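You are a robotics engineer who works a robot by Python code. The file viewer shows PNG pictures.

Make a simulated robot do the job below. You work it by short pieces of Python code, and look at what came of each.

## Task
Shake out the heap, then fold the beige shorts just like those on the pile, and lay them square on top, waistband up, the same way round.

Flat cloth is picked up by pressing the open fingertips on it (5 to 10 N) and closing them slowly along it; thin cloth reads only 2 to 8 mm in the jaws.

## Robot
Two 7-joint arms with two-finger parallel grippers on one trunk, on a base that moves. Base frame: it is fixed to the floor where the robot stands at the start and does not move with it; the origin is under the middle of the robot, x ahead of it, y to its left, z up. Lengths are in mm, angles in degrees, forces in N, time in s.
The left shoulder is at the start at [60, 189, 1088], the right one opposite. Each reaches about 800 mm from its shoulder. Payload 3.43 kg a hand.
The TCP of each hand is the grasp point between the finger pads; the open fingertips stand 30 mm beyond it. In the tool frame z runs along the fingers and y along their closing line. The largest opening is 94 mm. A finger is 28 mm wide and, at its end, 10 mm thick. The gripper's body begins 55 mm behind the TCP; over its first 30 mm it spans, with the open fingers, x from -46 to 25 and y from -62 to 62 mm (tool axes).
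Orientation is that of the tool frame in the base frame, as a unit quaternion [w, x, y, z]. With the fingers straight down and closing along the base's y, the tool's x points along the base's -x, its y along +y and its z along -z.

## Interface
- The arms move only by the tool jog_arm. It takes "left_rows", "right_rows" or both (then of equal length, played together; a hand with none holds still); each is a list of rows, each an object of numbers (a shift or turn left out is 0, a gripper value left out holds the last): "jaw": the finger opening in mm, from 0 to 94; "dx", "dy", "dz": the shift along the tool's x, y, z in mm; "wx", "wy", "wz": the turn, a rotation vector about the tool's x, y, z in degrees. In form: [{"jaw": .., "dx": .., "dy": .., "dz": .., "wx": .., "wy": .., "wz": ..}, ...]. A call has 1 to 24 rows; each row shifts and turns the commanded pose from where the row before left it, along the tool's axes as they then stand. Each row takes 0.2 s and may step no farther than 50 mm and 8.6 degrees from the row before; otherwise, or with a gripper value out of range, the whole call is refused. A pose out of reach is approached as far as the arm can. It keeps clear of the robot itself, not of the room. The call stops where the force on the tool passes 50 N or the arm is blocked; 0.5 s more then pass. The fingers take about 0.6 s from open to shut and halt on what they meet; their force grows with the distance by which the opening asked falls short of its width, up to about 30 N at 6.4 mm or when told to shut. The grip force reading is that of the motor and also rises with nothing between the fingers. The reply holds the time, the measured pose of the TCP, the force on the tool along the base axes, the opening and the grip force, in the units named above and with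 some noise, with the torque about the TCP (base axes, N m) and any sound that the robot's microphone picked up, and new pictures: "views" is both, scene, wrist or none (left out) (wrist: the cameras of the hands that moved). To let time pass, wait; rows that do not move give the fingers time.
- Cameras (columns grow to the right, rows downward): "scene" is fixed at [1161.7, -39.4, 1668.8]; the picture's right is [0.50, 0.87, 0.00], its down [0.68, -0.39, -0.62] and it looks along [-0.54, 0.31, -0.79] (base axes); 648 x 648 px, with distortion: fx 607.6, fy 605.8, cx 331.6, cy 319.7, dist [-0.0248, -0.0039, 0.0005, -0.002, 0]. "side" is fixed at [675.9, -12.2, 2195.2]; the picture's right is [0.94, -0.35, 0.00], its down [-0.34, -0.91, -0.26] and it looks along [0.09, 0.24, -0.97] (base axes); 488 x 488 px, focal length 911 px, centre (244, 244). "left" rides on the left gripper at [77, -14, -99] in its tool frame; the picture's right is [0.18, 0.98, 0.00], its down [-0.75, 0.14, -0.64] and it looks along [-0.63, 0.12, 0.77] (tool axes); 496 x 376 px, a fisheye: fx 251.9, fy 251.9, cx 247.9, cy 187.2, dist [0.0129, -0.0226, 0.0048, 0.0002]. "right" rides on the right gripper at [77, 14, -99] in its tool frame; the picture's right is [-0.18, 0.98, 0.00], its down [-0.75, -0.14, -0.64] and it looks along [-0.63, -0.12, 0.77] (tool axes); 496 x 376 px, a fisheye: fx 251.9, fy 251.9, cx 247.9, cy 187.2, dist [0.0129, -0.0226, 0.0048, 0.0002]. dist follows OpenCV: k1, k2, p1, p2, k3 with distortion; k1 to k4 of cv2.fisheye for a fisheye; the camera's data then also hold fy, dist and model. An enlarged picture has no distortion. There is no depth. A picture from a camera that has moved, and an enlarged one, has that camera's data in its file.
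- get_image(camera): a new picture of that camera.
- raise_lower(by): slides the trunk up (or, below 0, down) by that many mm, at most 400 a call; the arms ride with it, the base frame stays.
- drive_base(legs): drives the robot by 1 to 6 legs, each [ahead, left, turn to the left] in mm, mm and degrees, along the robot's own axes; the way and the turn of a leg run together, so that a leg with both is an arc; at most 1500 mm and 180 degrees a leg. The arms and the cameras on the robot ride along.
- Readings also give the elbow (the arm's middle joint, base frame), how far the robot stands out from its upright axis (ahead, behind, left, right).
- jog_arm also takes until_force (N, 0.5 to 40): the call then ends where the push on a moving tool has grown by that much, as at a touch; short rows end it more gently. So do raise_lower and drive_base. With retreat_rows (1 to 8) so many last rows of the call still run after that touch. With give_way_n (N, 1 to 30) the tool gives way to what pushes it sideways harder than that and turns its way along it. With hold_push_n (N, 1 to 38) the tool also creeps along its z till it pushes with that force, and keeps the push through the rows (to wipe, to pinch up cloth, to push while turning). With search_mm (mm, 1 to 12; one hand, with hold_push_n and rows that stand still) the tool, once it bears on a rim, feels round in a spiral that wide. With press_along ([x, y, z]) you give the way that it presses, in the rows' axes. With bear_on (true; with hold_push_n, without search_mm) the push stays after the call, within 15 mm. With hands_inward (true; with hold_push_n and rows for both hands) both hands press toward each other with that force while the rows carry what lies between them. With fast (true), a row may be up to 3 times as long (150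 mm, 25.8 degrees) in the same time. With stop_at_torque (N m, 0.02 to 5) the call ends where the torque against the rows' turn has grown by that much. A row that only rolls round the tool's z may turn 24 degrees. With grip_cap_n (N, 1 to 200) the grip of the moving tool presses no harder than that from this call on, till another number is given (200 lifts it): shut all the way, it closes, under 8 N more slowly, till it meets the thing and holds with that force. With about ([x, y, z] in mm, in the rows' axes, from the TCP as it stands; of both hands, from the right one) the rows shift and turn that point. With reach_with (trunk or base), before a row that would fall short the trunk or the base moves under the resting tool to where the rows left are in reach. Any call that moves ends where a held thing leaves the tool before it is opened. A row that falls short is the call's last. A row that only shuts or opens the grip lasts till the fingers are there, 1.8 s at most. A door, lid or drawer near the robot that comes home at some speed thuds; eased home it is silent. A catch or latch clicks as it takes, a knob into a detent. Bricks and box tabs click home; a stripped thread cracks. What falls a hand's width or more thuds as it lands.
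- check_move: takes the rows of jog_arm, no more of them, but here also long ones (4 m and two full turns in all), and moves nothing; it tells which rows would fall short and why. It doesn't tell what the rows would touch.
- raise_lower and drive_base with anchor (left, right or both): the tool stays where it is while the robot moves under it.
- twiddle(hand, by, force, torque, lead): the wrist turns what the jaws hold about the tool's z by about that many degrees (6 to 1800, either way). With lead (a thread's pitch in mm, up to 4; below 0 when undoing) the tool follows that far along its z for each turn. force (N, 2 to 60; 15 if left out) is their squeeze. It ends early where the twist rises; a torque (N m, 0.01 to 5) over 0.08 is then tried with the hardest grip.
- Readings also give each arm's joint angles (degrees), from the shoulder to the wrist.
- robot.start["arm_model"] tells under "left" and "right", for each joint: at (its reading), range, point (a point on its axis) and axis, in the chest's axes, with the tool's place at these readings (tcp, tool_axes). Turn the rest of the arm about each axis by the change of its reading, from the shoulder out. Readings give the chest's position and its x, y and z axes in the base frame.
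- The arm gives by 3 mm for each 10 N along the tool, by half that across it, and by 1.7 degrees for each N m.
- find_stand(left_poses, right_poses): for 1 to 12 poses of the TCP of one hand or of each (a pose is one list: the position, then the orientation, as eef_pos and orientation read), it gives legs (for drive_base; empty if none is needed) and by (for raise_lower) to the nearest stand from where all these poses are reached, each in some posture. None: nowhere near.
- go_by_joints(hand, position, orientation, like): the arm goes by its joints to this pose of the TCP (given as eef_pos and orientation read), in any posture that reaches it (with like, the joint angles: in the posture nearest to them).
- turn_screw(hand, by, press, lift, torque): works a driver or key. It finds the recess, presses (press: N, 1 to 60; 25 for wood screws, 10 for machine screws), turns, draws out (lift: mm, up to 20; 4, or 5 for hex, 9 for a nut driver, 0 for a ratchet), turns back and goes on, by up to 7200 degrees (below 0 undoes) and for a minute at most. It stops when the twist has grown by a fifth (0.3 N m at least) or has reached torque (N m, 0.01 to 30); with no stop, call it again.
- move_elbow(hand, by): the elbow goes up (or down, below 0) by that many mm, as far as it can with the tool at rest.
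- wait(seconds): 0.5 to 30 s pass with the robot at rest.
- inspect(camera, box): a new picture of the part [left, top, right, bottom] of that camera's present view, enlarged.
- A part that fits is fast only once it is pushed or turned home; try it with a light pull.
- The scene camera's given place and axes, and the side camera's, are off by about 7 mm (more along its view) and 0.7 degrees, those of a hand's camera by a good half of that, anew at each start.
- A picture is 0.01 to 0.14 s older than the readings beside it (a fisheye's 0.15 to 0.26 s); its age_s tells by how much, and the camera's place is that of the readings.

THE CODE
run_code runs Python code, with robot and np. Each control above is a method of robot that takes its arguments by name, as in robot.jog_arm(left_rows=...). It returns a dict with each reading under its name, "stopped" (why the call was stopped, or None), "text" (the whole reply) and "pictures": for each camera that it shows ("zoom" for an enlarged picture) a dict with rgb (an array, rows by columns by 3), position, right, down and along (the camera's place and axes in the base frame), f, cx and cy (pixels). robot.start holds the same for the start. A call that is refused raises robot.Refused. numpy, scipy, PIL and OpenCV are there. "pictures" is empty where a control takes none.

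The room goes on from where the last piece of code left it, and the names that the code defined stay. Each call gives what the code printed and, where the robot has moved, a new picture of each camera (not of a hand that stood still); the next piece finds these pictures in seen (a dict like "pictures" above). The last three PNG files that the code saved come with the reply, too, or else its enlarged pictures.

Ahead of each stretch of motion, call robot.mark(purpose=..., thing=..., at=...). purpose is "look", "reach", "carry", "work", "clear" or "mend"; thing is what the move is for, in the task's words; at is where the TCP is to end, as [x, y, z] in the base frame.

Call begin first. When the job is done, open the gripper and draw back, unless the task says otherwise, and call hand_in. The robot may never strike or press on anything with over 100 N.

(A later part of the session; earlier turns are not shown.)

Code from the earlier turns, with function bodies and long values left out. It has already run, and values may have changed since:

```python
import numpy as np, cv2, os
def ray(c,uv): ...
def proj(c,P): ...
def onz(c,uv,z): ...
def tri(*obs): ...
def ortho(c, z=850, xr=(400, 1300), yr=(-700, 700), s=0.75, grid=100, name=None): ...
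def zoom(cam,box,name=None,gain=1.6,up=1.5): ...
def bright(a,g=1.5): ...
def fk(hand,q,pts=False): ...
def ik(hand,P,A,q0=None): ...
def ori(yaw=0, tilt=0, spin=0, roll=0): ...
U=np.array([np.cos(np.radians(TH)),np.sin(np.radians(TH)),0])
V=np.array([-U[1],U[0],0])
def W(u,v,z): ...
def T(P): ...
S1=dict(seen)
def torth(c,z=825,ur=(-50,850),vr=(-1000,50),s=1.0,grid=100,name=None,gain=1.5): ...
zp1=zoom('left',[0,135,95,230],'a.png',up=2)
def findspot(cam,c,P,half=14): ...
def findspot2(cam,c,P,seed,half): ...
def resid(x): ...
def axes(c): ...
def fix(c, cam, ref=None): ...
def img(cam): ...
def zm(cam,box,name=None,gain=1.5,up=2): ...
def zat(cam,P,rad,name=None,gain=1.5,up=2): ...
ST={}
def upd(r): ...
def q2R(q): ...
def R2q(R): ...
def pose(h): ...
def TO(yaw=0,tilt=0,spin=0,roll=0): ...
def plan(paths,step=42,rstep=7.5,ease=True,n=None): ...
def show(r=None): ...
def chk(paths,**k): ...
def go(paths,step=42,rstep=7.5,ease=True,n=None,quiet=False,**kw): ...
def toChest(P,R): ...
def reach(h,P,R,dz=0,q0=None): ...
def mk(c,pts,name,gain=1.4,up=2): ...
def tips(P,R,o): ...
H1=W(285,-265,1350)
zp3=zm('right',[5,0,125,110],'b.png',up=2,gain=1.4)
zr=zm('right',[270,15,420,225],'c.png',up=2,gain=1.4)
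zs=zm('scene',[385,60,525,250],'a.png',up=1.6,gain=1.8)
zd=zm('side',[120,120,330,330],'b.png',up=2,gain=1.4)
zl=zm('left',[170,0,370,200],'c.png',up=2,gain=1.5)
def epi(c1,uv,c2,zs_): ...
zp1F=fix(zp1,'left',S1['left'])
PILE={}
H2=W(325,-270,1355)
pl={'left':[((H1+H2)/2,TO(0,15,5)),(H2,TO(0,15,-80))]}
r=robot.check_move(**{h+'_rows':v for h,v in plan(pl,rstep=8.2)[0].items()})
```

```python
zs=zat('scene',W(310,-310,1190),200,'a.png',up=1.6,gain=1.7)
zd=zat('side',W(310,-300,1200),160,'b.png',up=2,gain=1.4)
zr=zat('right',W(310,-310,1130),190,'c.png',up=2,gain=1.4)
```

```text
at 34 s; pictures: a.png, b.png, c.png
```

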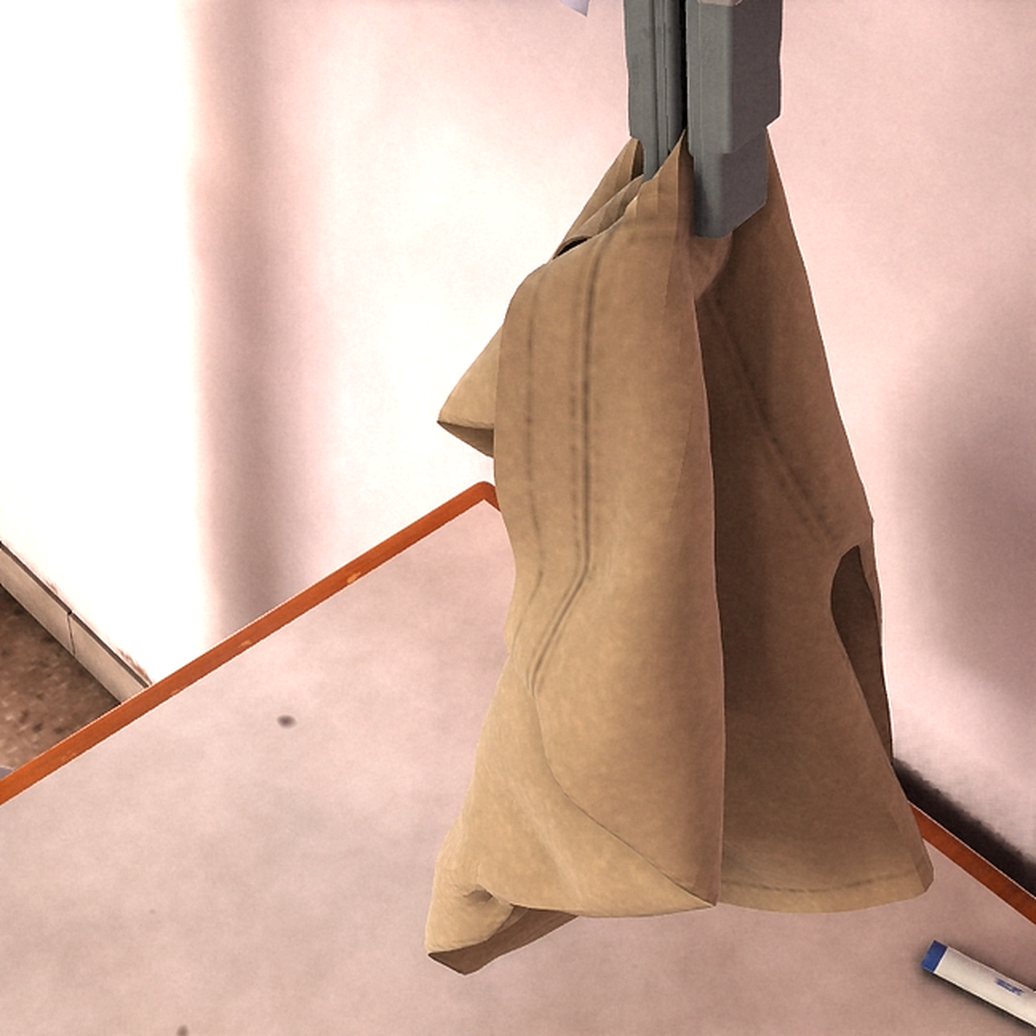

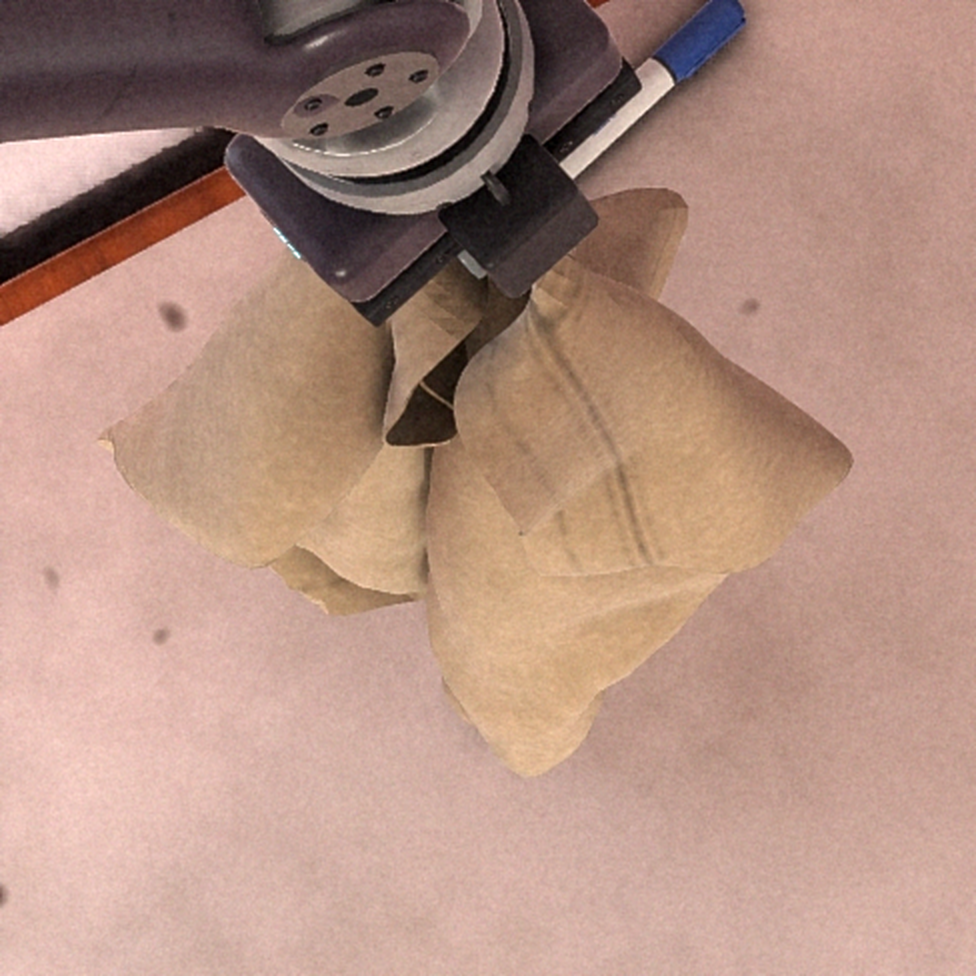

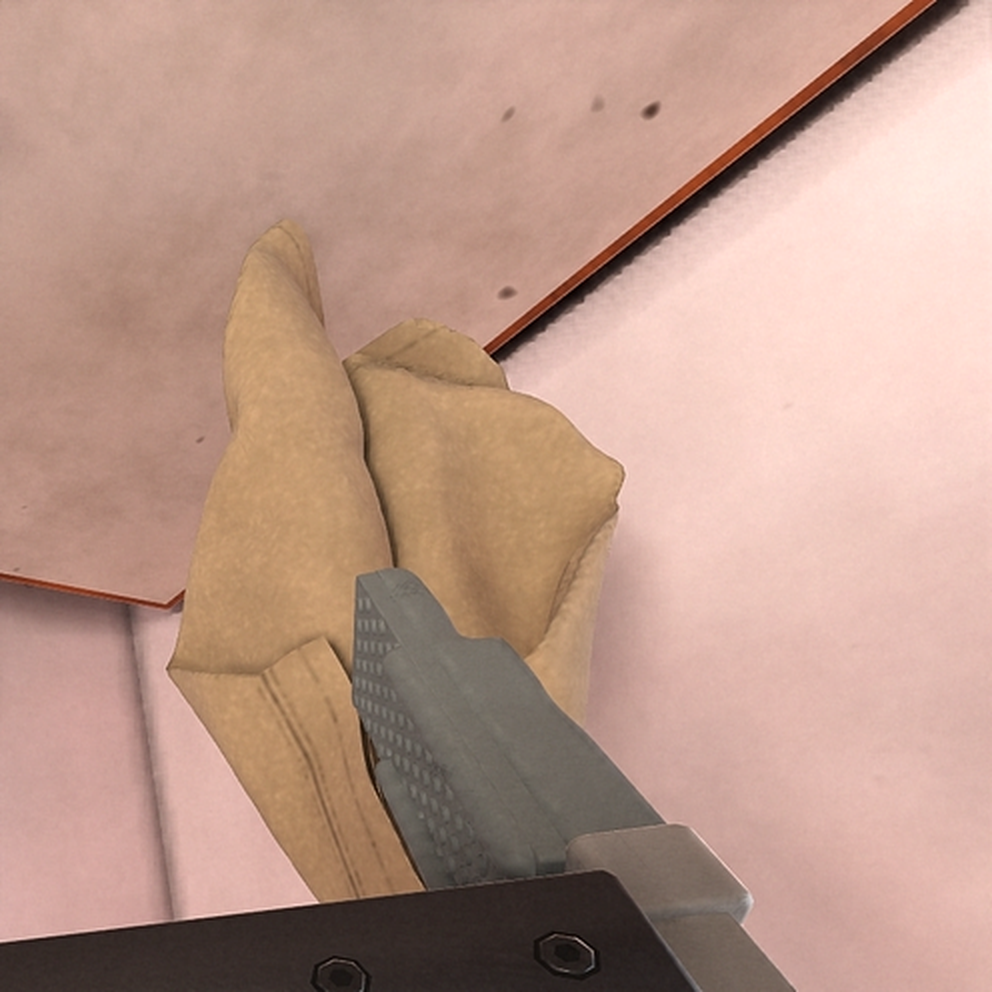

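```python
for n,a,b,c in [('corner',(505,645),(538,574),(328,637)),('line end',(535,697),(652,567),(260,675)),('fold pt',(717,905),(853,460),(167,668)),('hem corner',(468,973),(530,775),(288,220))]:
    P,e=tri((zs,np.array(a)/1.6),(zd,np.array(b)/2),(zr,np.array(c)/2));print(n,T(P).round(),e)
for n,a,b in [('shoulder',(522,283),(460,375)),('edge mid',(497,470),(520,534)),('short corner',(438,422),(387,440))]:
    P,e=tri((zs,np.array(a)/1.6),(zd,np.array(b)/2));print(n,T(P).round(),e)
zs2=zat('scene',W(310,-340,1170),80,'a.png',up=1.5,gain=1.7)
zd2=zat('side',W(310,-340,1170),80,'b.png',up=2,gain=1.4)
zr2=zat('right',W(310,-340,1170),80,'c.png',up=2,gain=1.4)
```

```text
corner [ 321. -318. 1137.] [2.3 1.3 1.7]
line end [ 355. -338. 1149.] [1.1 1.7 1.1]
fold pt [ 448. -327. 1104.] [2.5 3.2 1.4]
hem corner [ 314. -313.  861.] [ 7.1 15.1 15.4]
shoulder [ 299. -298. 1293.] [9.3 9.3]
edge mid [ 308. -323. 1223.] [1. 1.]
short corner [ 276. -294. 1219.] [21.4 21.4]
at 34 s; pictures: a.png, b.png, c.png
```

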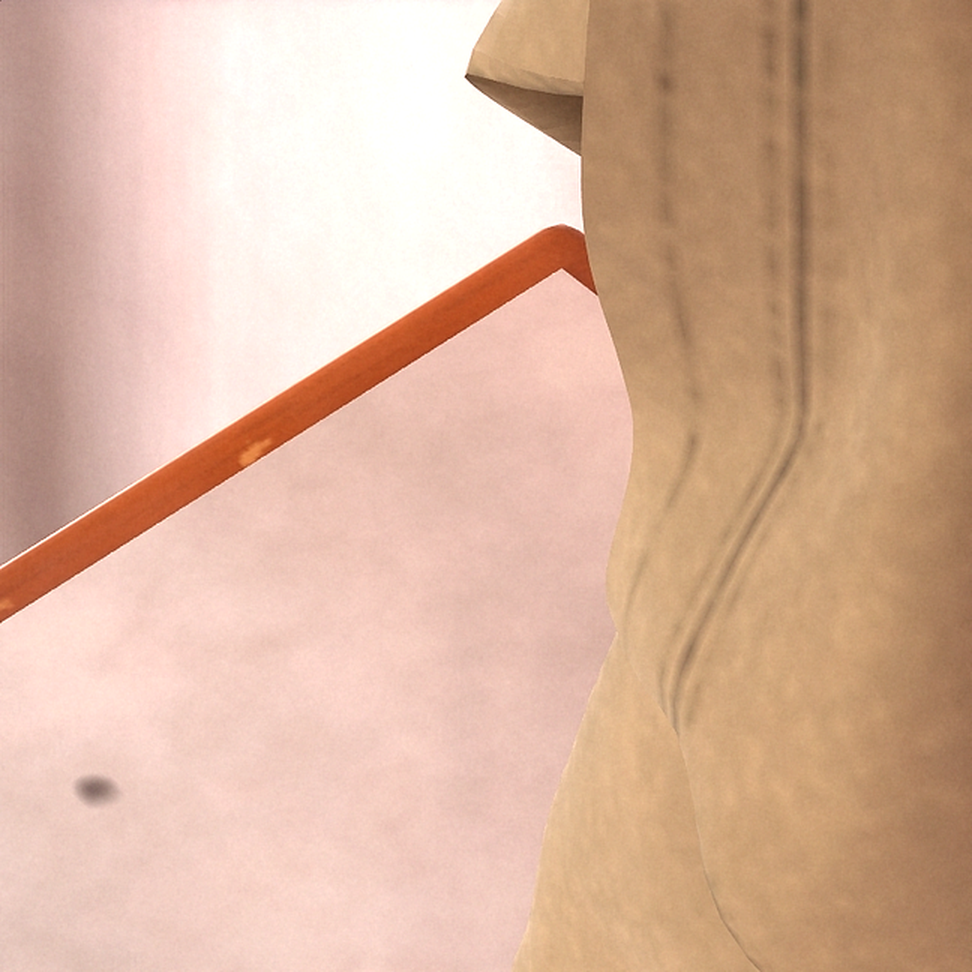

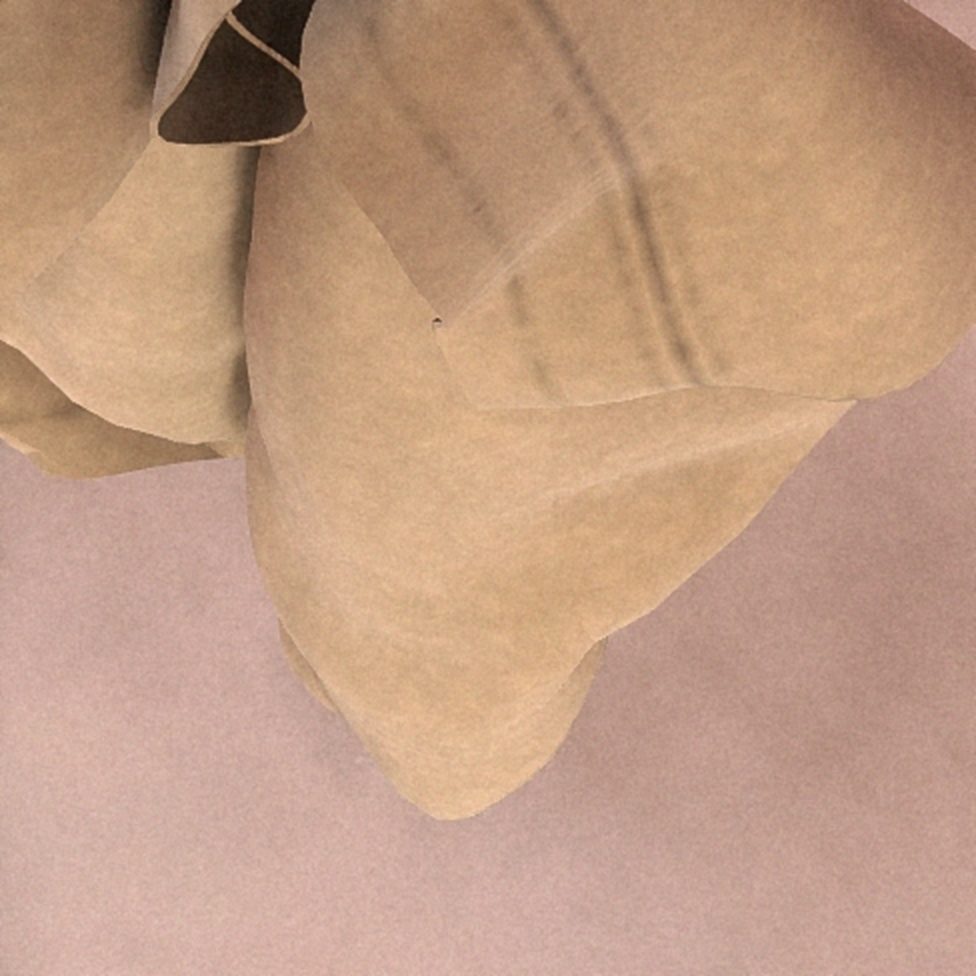

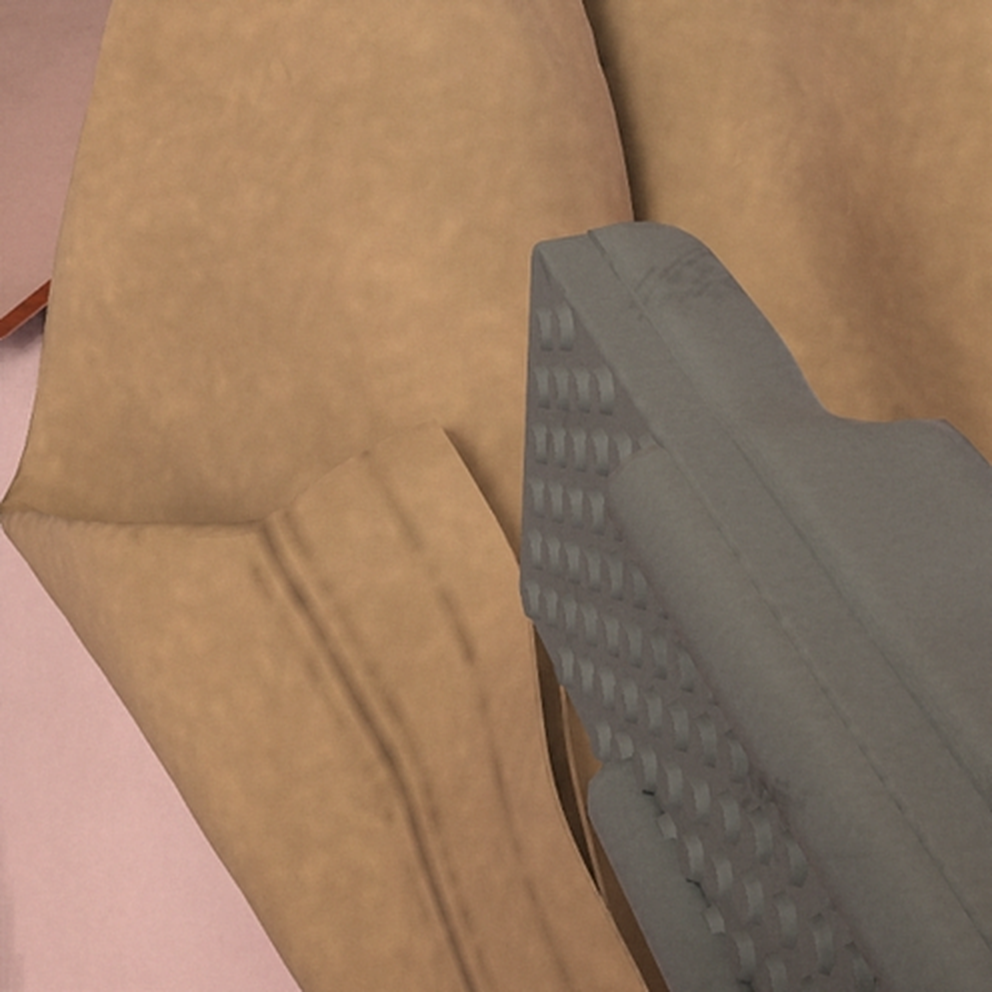

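```python
Q=W(285,-285,1250)
zs2=zat('scene',Q,100,'a.png',up=1.5,gain=1.7)
zd2=zat('side',Q,80,'b.png',up=2,gain=1.6)
zl2=zm('left',[130,80,270,220],'c.png',up=2,gain=1.6)
for z in range(1290,1150,-15):
    P=onz(zs,np.array((438,422))/1.6,z);print('  ',T(P).round(),'side',(proj(zd2,P)[0]*2).round(),'left',(proj(zl2,P)[0]*2).round(),'right',(proj(zr,P)[0]*2).round())
```

```text
[ 328. -375. 1290.] side [1016.  760.] left [491. 950.] right [290. 922.]
   [ 316. -363. 1275.] side [906. 758.] left [422. 818.] right [322. 886.]
   [ 305. -351. 1260.] side [799. 756.] left [351. 684.] right [353. 850.]
   [ 293. -339. 1245.] side [695. 754.] left [280. 547.] right [385. 813.]
   [ 281. -326. 1230.] side [595. 752.] left [207. 408.] right [416. 777.]
   [ 269. -314. 1215.] side [498. 750.] left [133. 267.] right [448. 740.]
   [ 257. -302. 1200.] side [404. 748.] left [ 57. 123.] right [479. 704.]
   [ 245. -290. 1185.] side [312. 746.] left [-19. -24.] right [511. 667.]
   [ 233. -278. 1170.] side [224. 744.] left [ -97. -173.] right [542. 630.]
   [ 221. -266. 1155.] side [137. 742.] left [-177. -324.] right [574. 594.]
at 34 s; pictures: a.png, b.png, c.png
```

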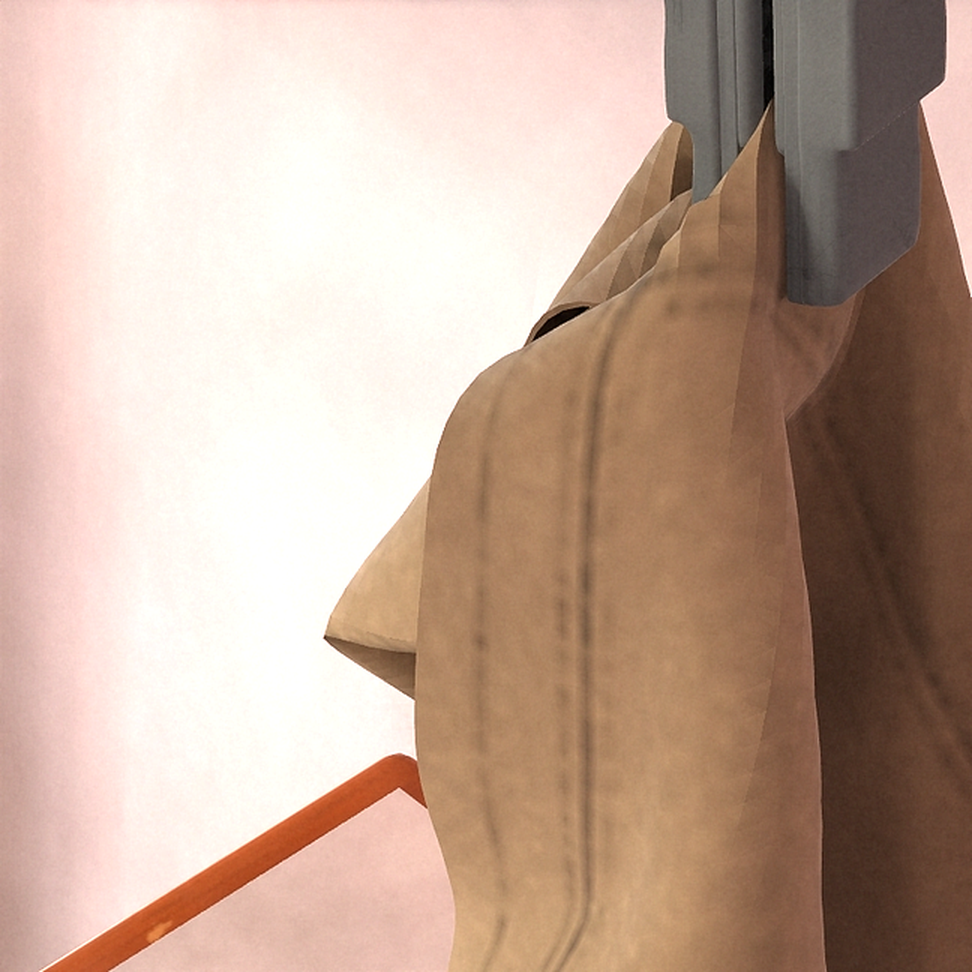

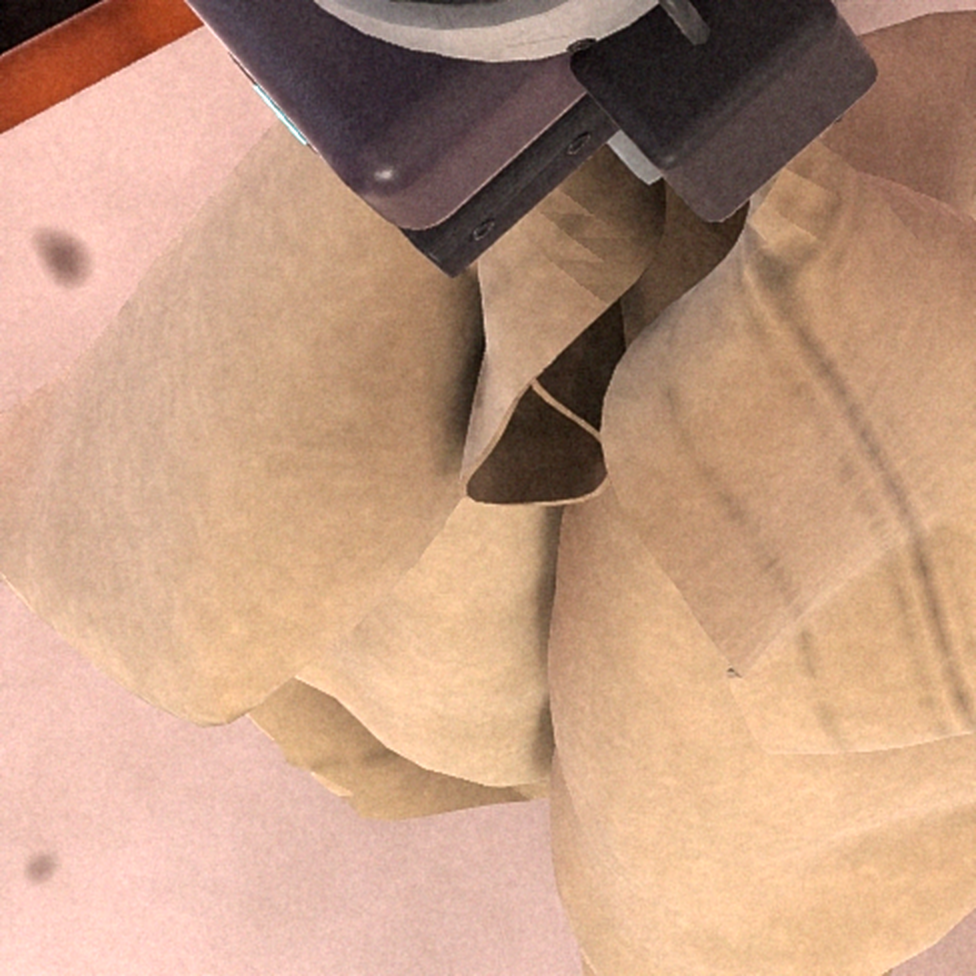

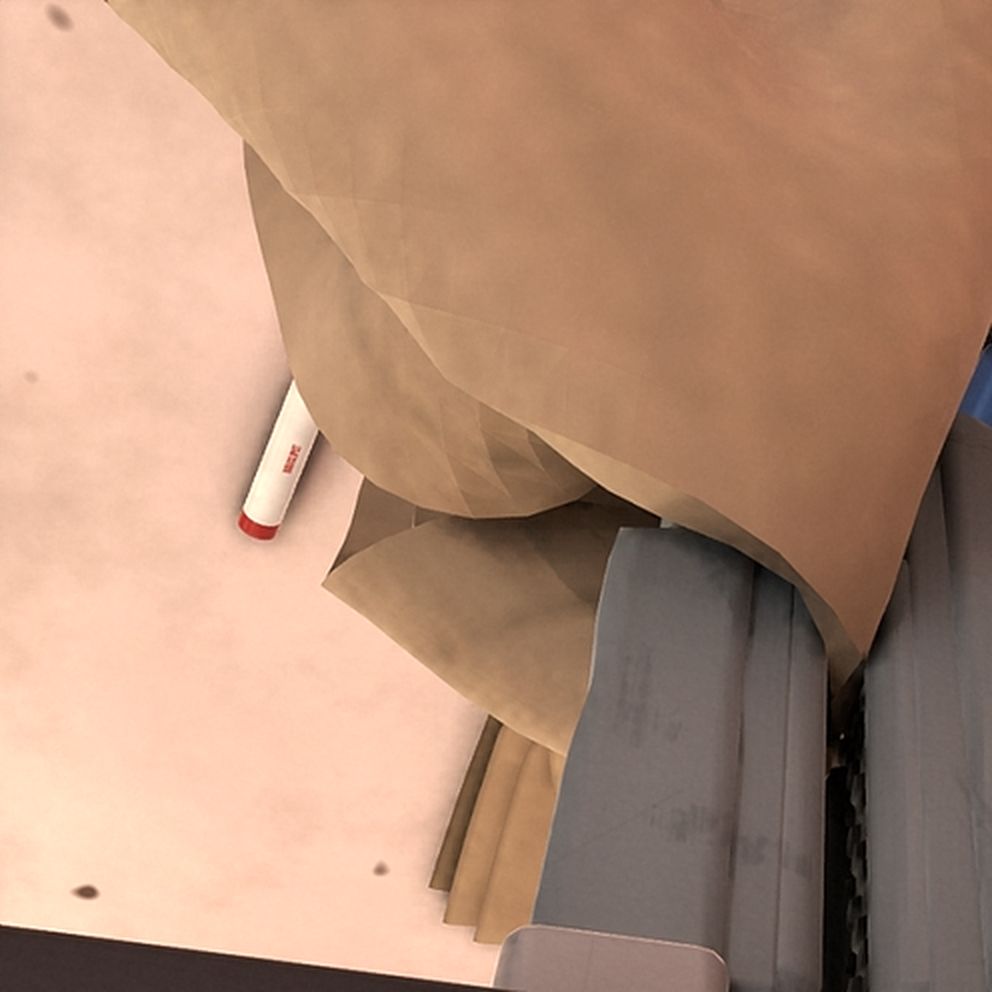

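```python
RL=TO(0,20,-80,-22); PL=W(330,-272,1350)
RR=TO(22,82,0); PR=W(317,-335,1165)-RR[:,2]*105
print(reach('left',PL,RL),reach('right',PR,RR),reach('right',PR+RR[:,2]*110,RR))
pl={'left':[(None,TO(0,17,-80,-10)),(PL,RL)],'right':[(W(215,-490,1215),TO(32,60,0),55),(PR,RR)]}
r=robot.check_move(**{h+'_rows':v for h,v in plan(pl)[0].items()});print(r['text'])
```

```text
(array([   3.,   28.,    8.,   89.,   36.,   41., -112.]), np.float64(0.0)) (array([ -20.,    8.,   95.,   59.,  164.,   55., -172.]), np.float64(88.7)) (array([ -21.,   39.,   95.,   12.,  164.,   48., -169.]), np.float64(64.3))
right hand would fall short: row 5, 6, 7, 8 (row 5: joint 3, 7 at its end (1 is at the shoulder); short by 12.0 mm and 3.0 degrees; another posture of the arm reaches the last pose; with reach_with the robot looks for a place from which the rows are in reach)
at 34 s; pictures: scene, side
```

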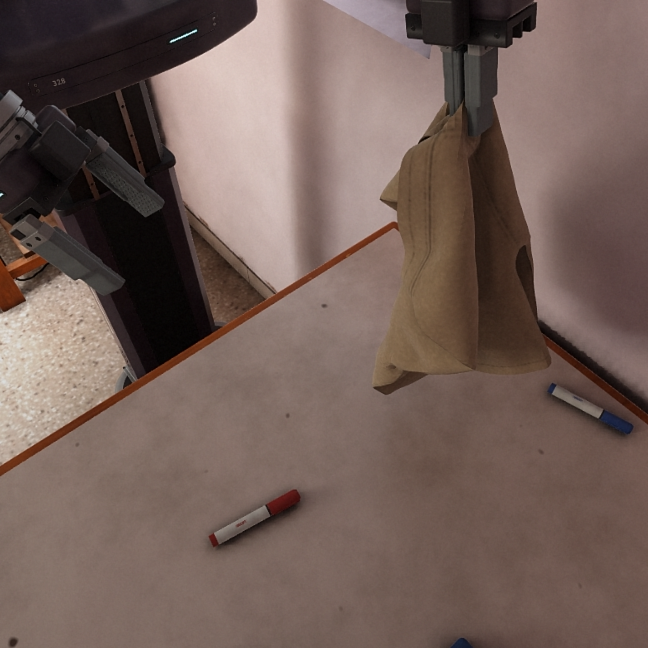

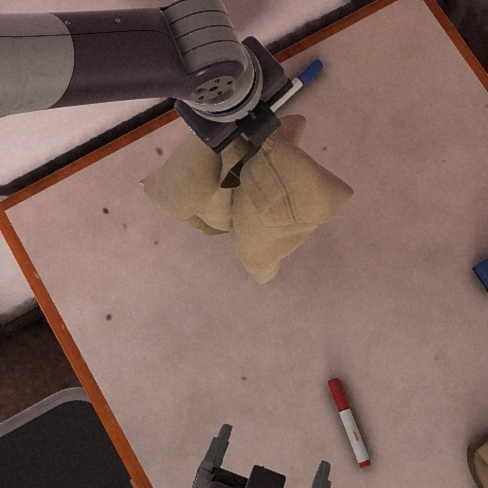

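```python
def worldfk(h,q):
    P,A,pts=fk(h,q,True);C=np.array(ST['chest axes']).T;c=np.array(ST['chest position'])
    return C@P+c,C@A,[C@p+c for p in pts]
qq,e=reach('right',PR,RR,q0=[-38,30,40,90,0,-60,0]);print(qq,e)
print(reach('right',PR+RR[:,2]*110,RR,q0=qq))
q0=np.array(ST['right_joint angles'])
for s_ in np.linspace(0,1,7):
    P,A,pts=worldfk('right',q0+(qq-q0)*s_);print(T(P).round(),T(pts[5]).round(),np.array([A[:,2]@U,A[:,2]@V,A[2,2]]).round(2))
```

```text
[-36.  40.  57.  91.  14. -90.   2.] 0.0
(array([-32.,  53.,  44.,  73.,  10., -72.,  -2.]), np.float64(0.0))
[ 174. -572. 1271.] [  78. -653. 1433.] [ 0.47  0.39 -0.79]
[ 167. -591. 1210.] [  95. -618. 1400.] [ 0.35  0.13 -0.93]
[ 181. -607. 1177.] [ 102. -580. 1364.] [ 0.38 -0.13 -0.91]
[ 213. -596. 1165.] [  99. -541. 1327.] [ 0.56 -0.27 -0.79]
[ 245. -548. 1166.] [  86. -504. 1287.] [ 0.78 -0.21 -0.59]
[ 253. -467. 1173.] [  62. -473. 1248.] [ 0.93  0.03 -0.37]
[ 219. -375. 1180.] [  30. -450. 1208.] [ 0.92  0.37 -0.14]
at 34 s; pictures: none, as the robot has not moved
```

```python
robot.mark(purpose='work',thing='beige shorts: swing the waistband end off the leg',at=PL.tolist())
go({'left':[(PL,RL)]},quiet=True)
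robot.mark(purpose='reach',thing='beige shorts, waistband end',at=PR.tolist())
r=upd(robot.go_by_joints(hand='right',position=PR.tolist(),orientation=R2q(RR),like=qq.tolist()));show()
```

```text
left [ 330.1 -270.9 1350.5] z-axis [ 0.31 -0.37 -0.87] open 7.4 F [-0.1, -0.1, -2.1] q [3.3, 30.0, 5.0, 91.1, 36.2, 41.3, -112.4]
right [ 220.2 -373.9 1179.8] z-axis [ 0.92  0.37 -0.14] open 93.9 F [2.5, -1.3, 0.0] q [-35.7, 39.6, 57.7, 90.5, 13.5, -89.6, 1.6]
chest [-232.2 -407.2 1414.1] t 39.1 stopped None
at 39 s; pictures: scene, right, left, side
```

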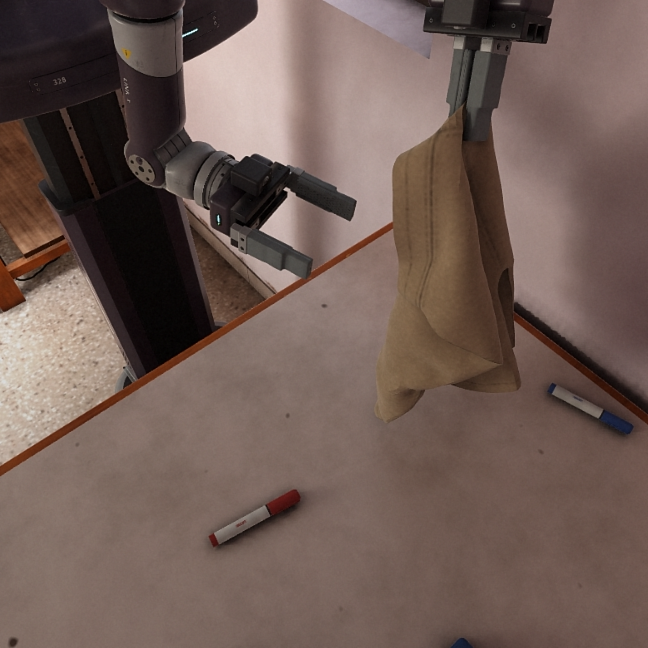

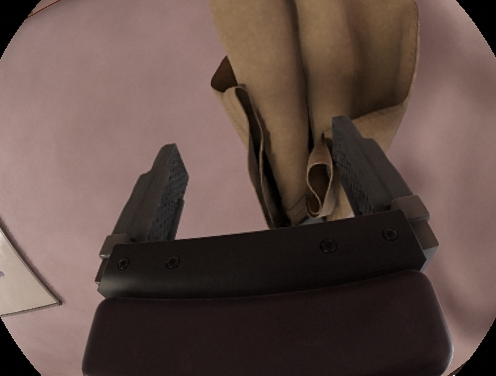

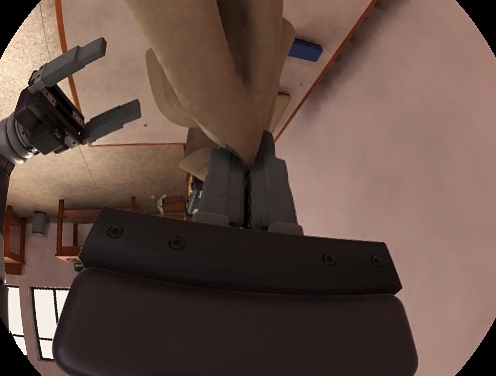

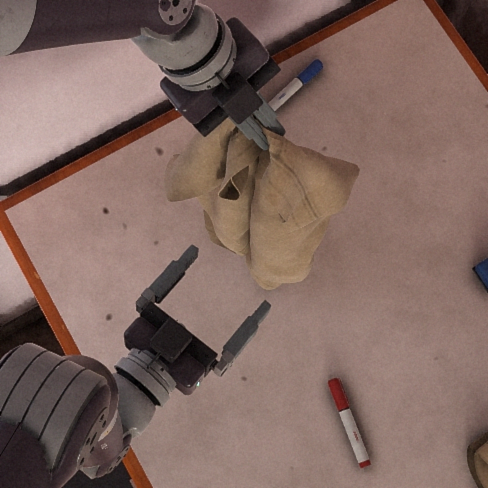

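```python
Q=W(315,-330,1180)
zs2=zat('scene',Q,120,'a.png',up=1.5,gain=1.7)
zd2=zat('side',Q,100,'b.png',up=2,gain=1.6)
zr2=zm('right',[130,20,370,260],'c.png',up=2,gain=1.4)
```

```text
at 40 s; pictures: a.png, b.png, c.png
```

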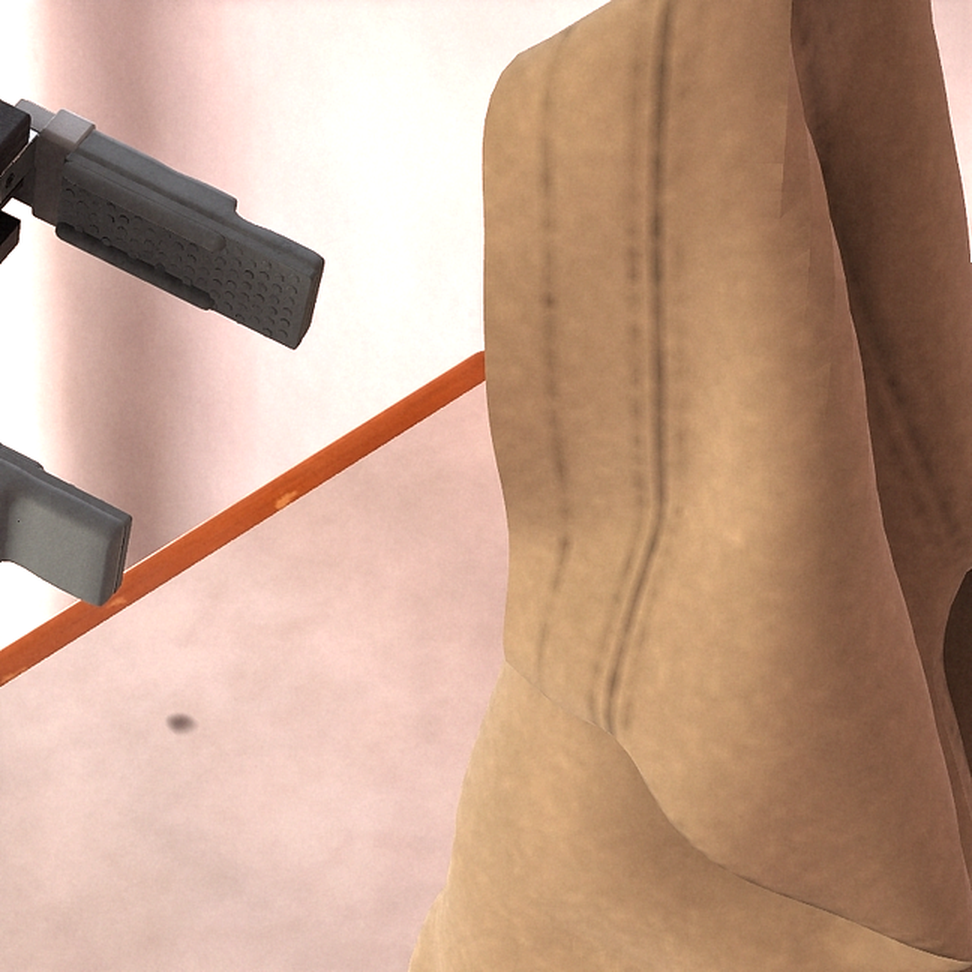

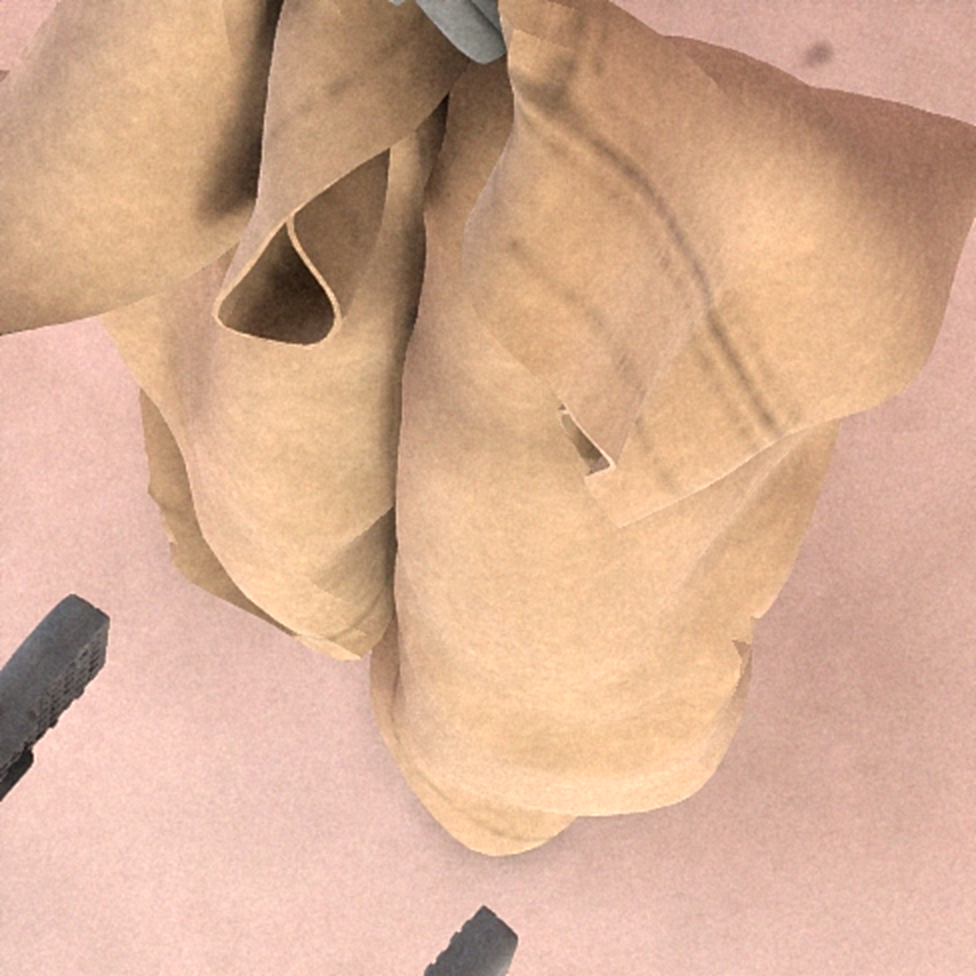

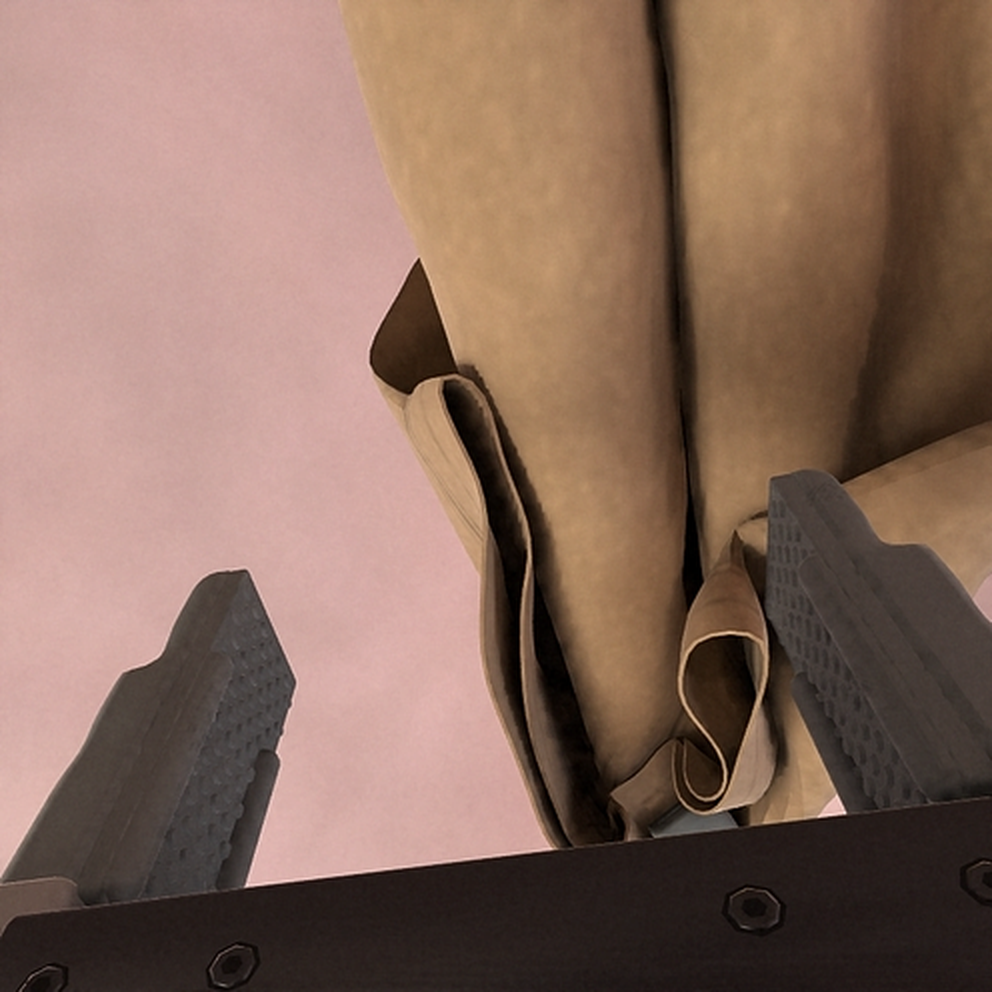

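```python
Q=W(285,-275,1240)
zd2=zat('side',Q,60,'b.png',up=2,gain=1.5)
zr2=zm('right',[275,130,375,230],'c.png',up=2,gain=1.6)
zl2=zm('left',[120,30,280,200],'a.png',up=2,gain=1.8)
```

```text
at 40 s; pictures: b.png, c.png, a.png
```

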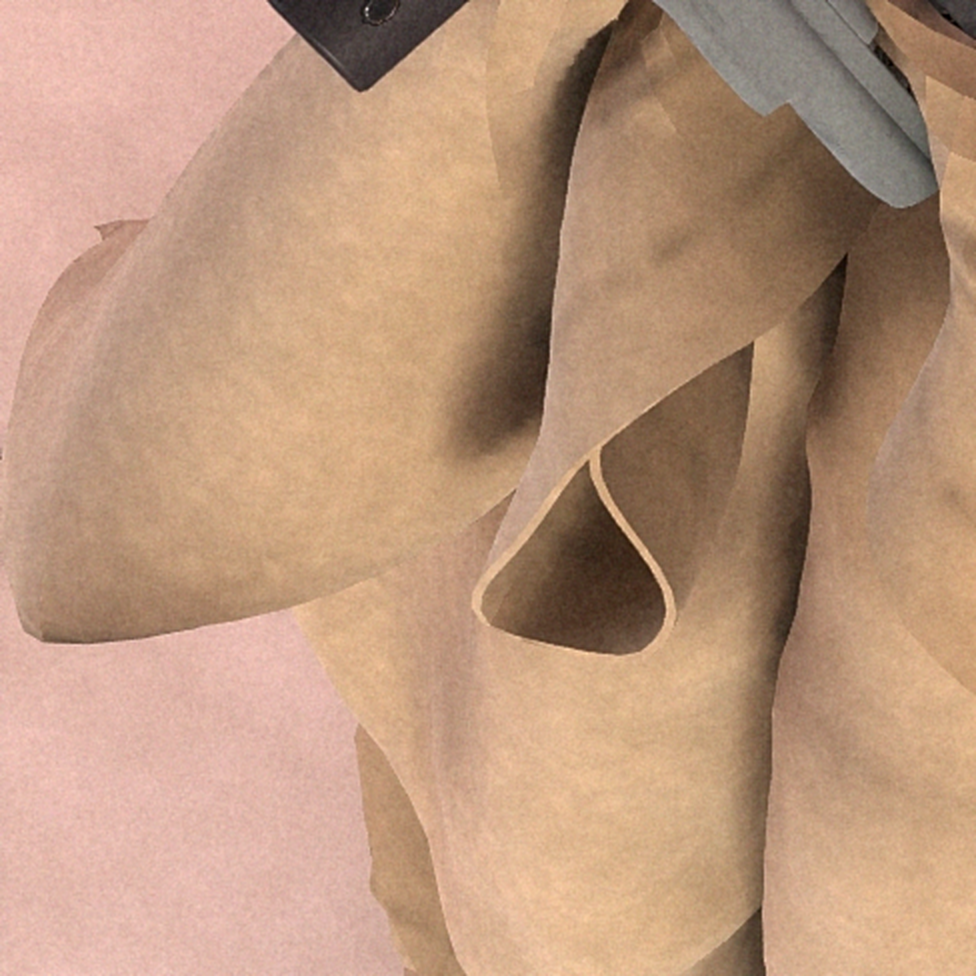

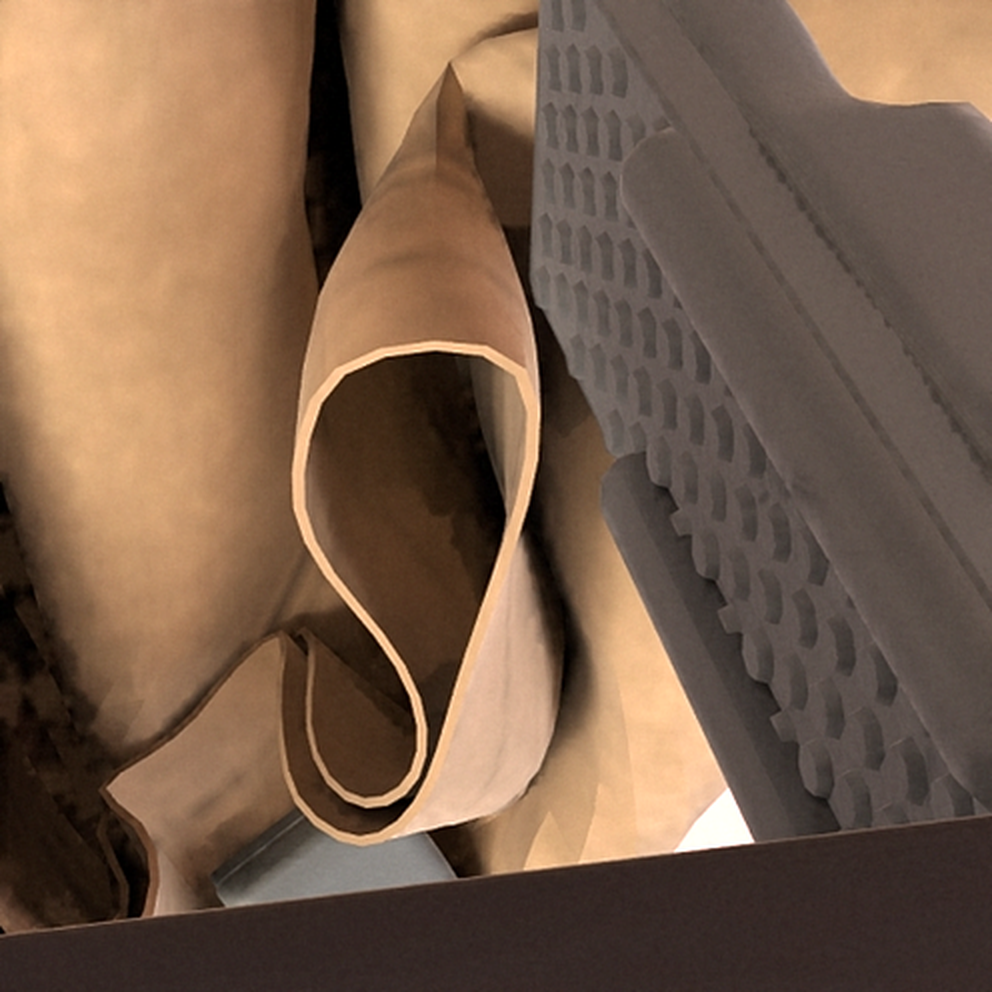

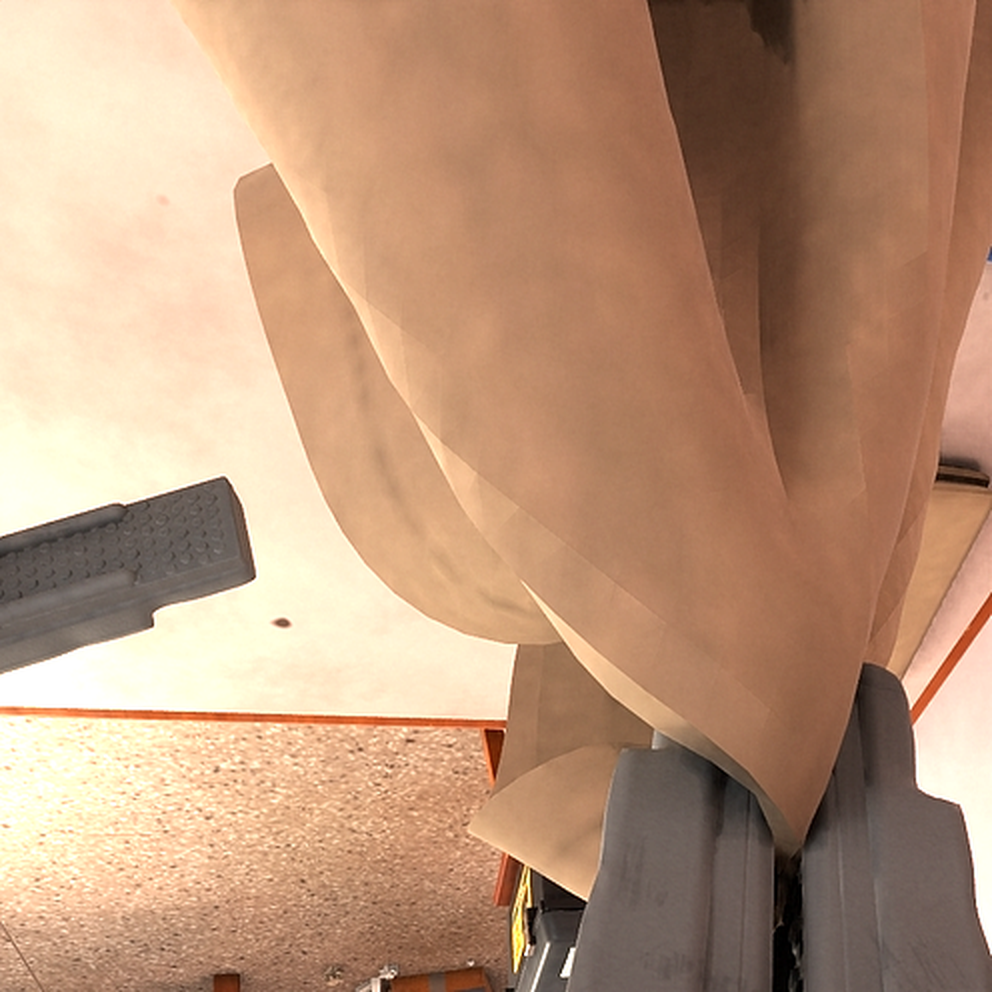

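```python
A1,e=tri((zd2,np.array((482,617))/2),(zr2,np.array((525,378))/2),(zl2,np.array((238,182))/2));print(T(A1).round(),e)
A2,e=tri((zd2,np.array((642,653))/2),(zr2,np.array((318,398))/2));print(T(A2).round(),e)
A3,e=tri((zd2,np.array((596,455))/2),(zr2,np.array((422,750))/2));print(T(A3).round(),e)
# seam direction: rays through the seam's points
for d in range(130,260,20):
    print(T(zr2['position']+ray(zr2,np.array((440,185))/2)*d).round(), np.linalg.norm(zr2['position']+ray(zr2,np.array((440,185))/2)*d-(A1+A2)/2).round())
```

```text
[ 278. -284. 1226.] [0.4 0.6 0.8]
[ 293. -299. 1230.] [0.1 0.1]
[ 292. -289. 1280.] [0.3 0.3]
[ 213. -338. 1168.] 104.0
[ 228. -327. 1176.] 84.0
[ 243. -317. 1184.] 65.0
[ 259. -307. 1192.] 47.0
[ 274. -297. 1200.] 30.0
[ 289. -286. 1208.] 20.0
[ 304. -276. 1216.] 27.0
at 40 s; pictures: none, as the robot has not moved
```

```python
RR=TO(38,85,0); GR=W(288,-290,1242)
print(reach('right',GR,RR))
robot.mark(purpose='reach',thing='beige shorts, waistband end',at=GR.tolist())
go({'right':[(GR-RR[:,2]*55,RR,48)]},step=30)
c=zm('right',[150,50,350,250]);mk(c,tips(GR,RR,48)+[GR+RR@[14,0,0],GR-RR@[14,0,0]],'a.png')
c=zat('side',GR,90);mk(c,tips(GR,RR,48)+tips(*pose('right'),48),'b.png')
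```

```text
(array([-31.,  39.,  46.,  83.,  -7., -73.,   1.]), np.float64(0.0))
left [ 330.2 -271.1 1350.5] z-axis [ 0.31 -0.37 -0.87] open 7.4 F [-0.2, -0.1, -2.1] q [3.3, 30.0, 5.0, 91.1, 36.2, 41.3, -112.4]
right [ 244.9 -323.9 1246.5] z-axis [ 0.79  0.61 -0.08] open 48.4 F [2.7, -1.5, 0.3] q [-30.0, 31.5, 52.2, 92.8, -8.1, -81.8, 0.7]
chest [-232.1 -407.4 1414.1] t 41.4 stopped None
at 41 s; pictures: scene, right, side, a.png, b.png
```

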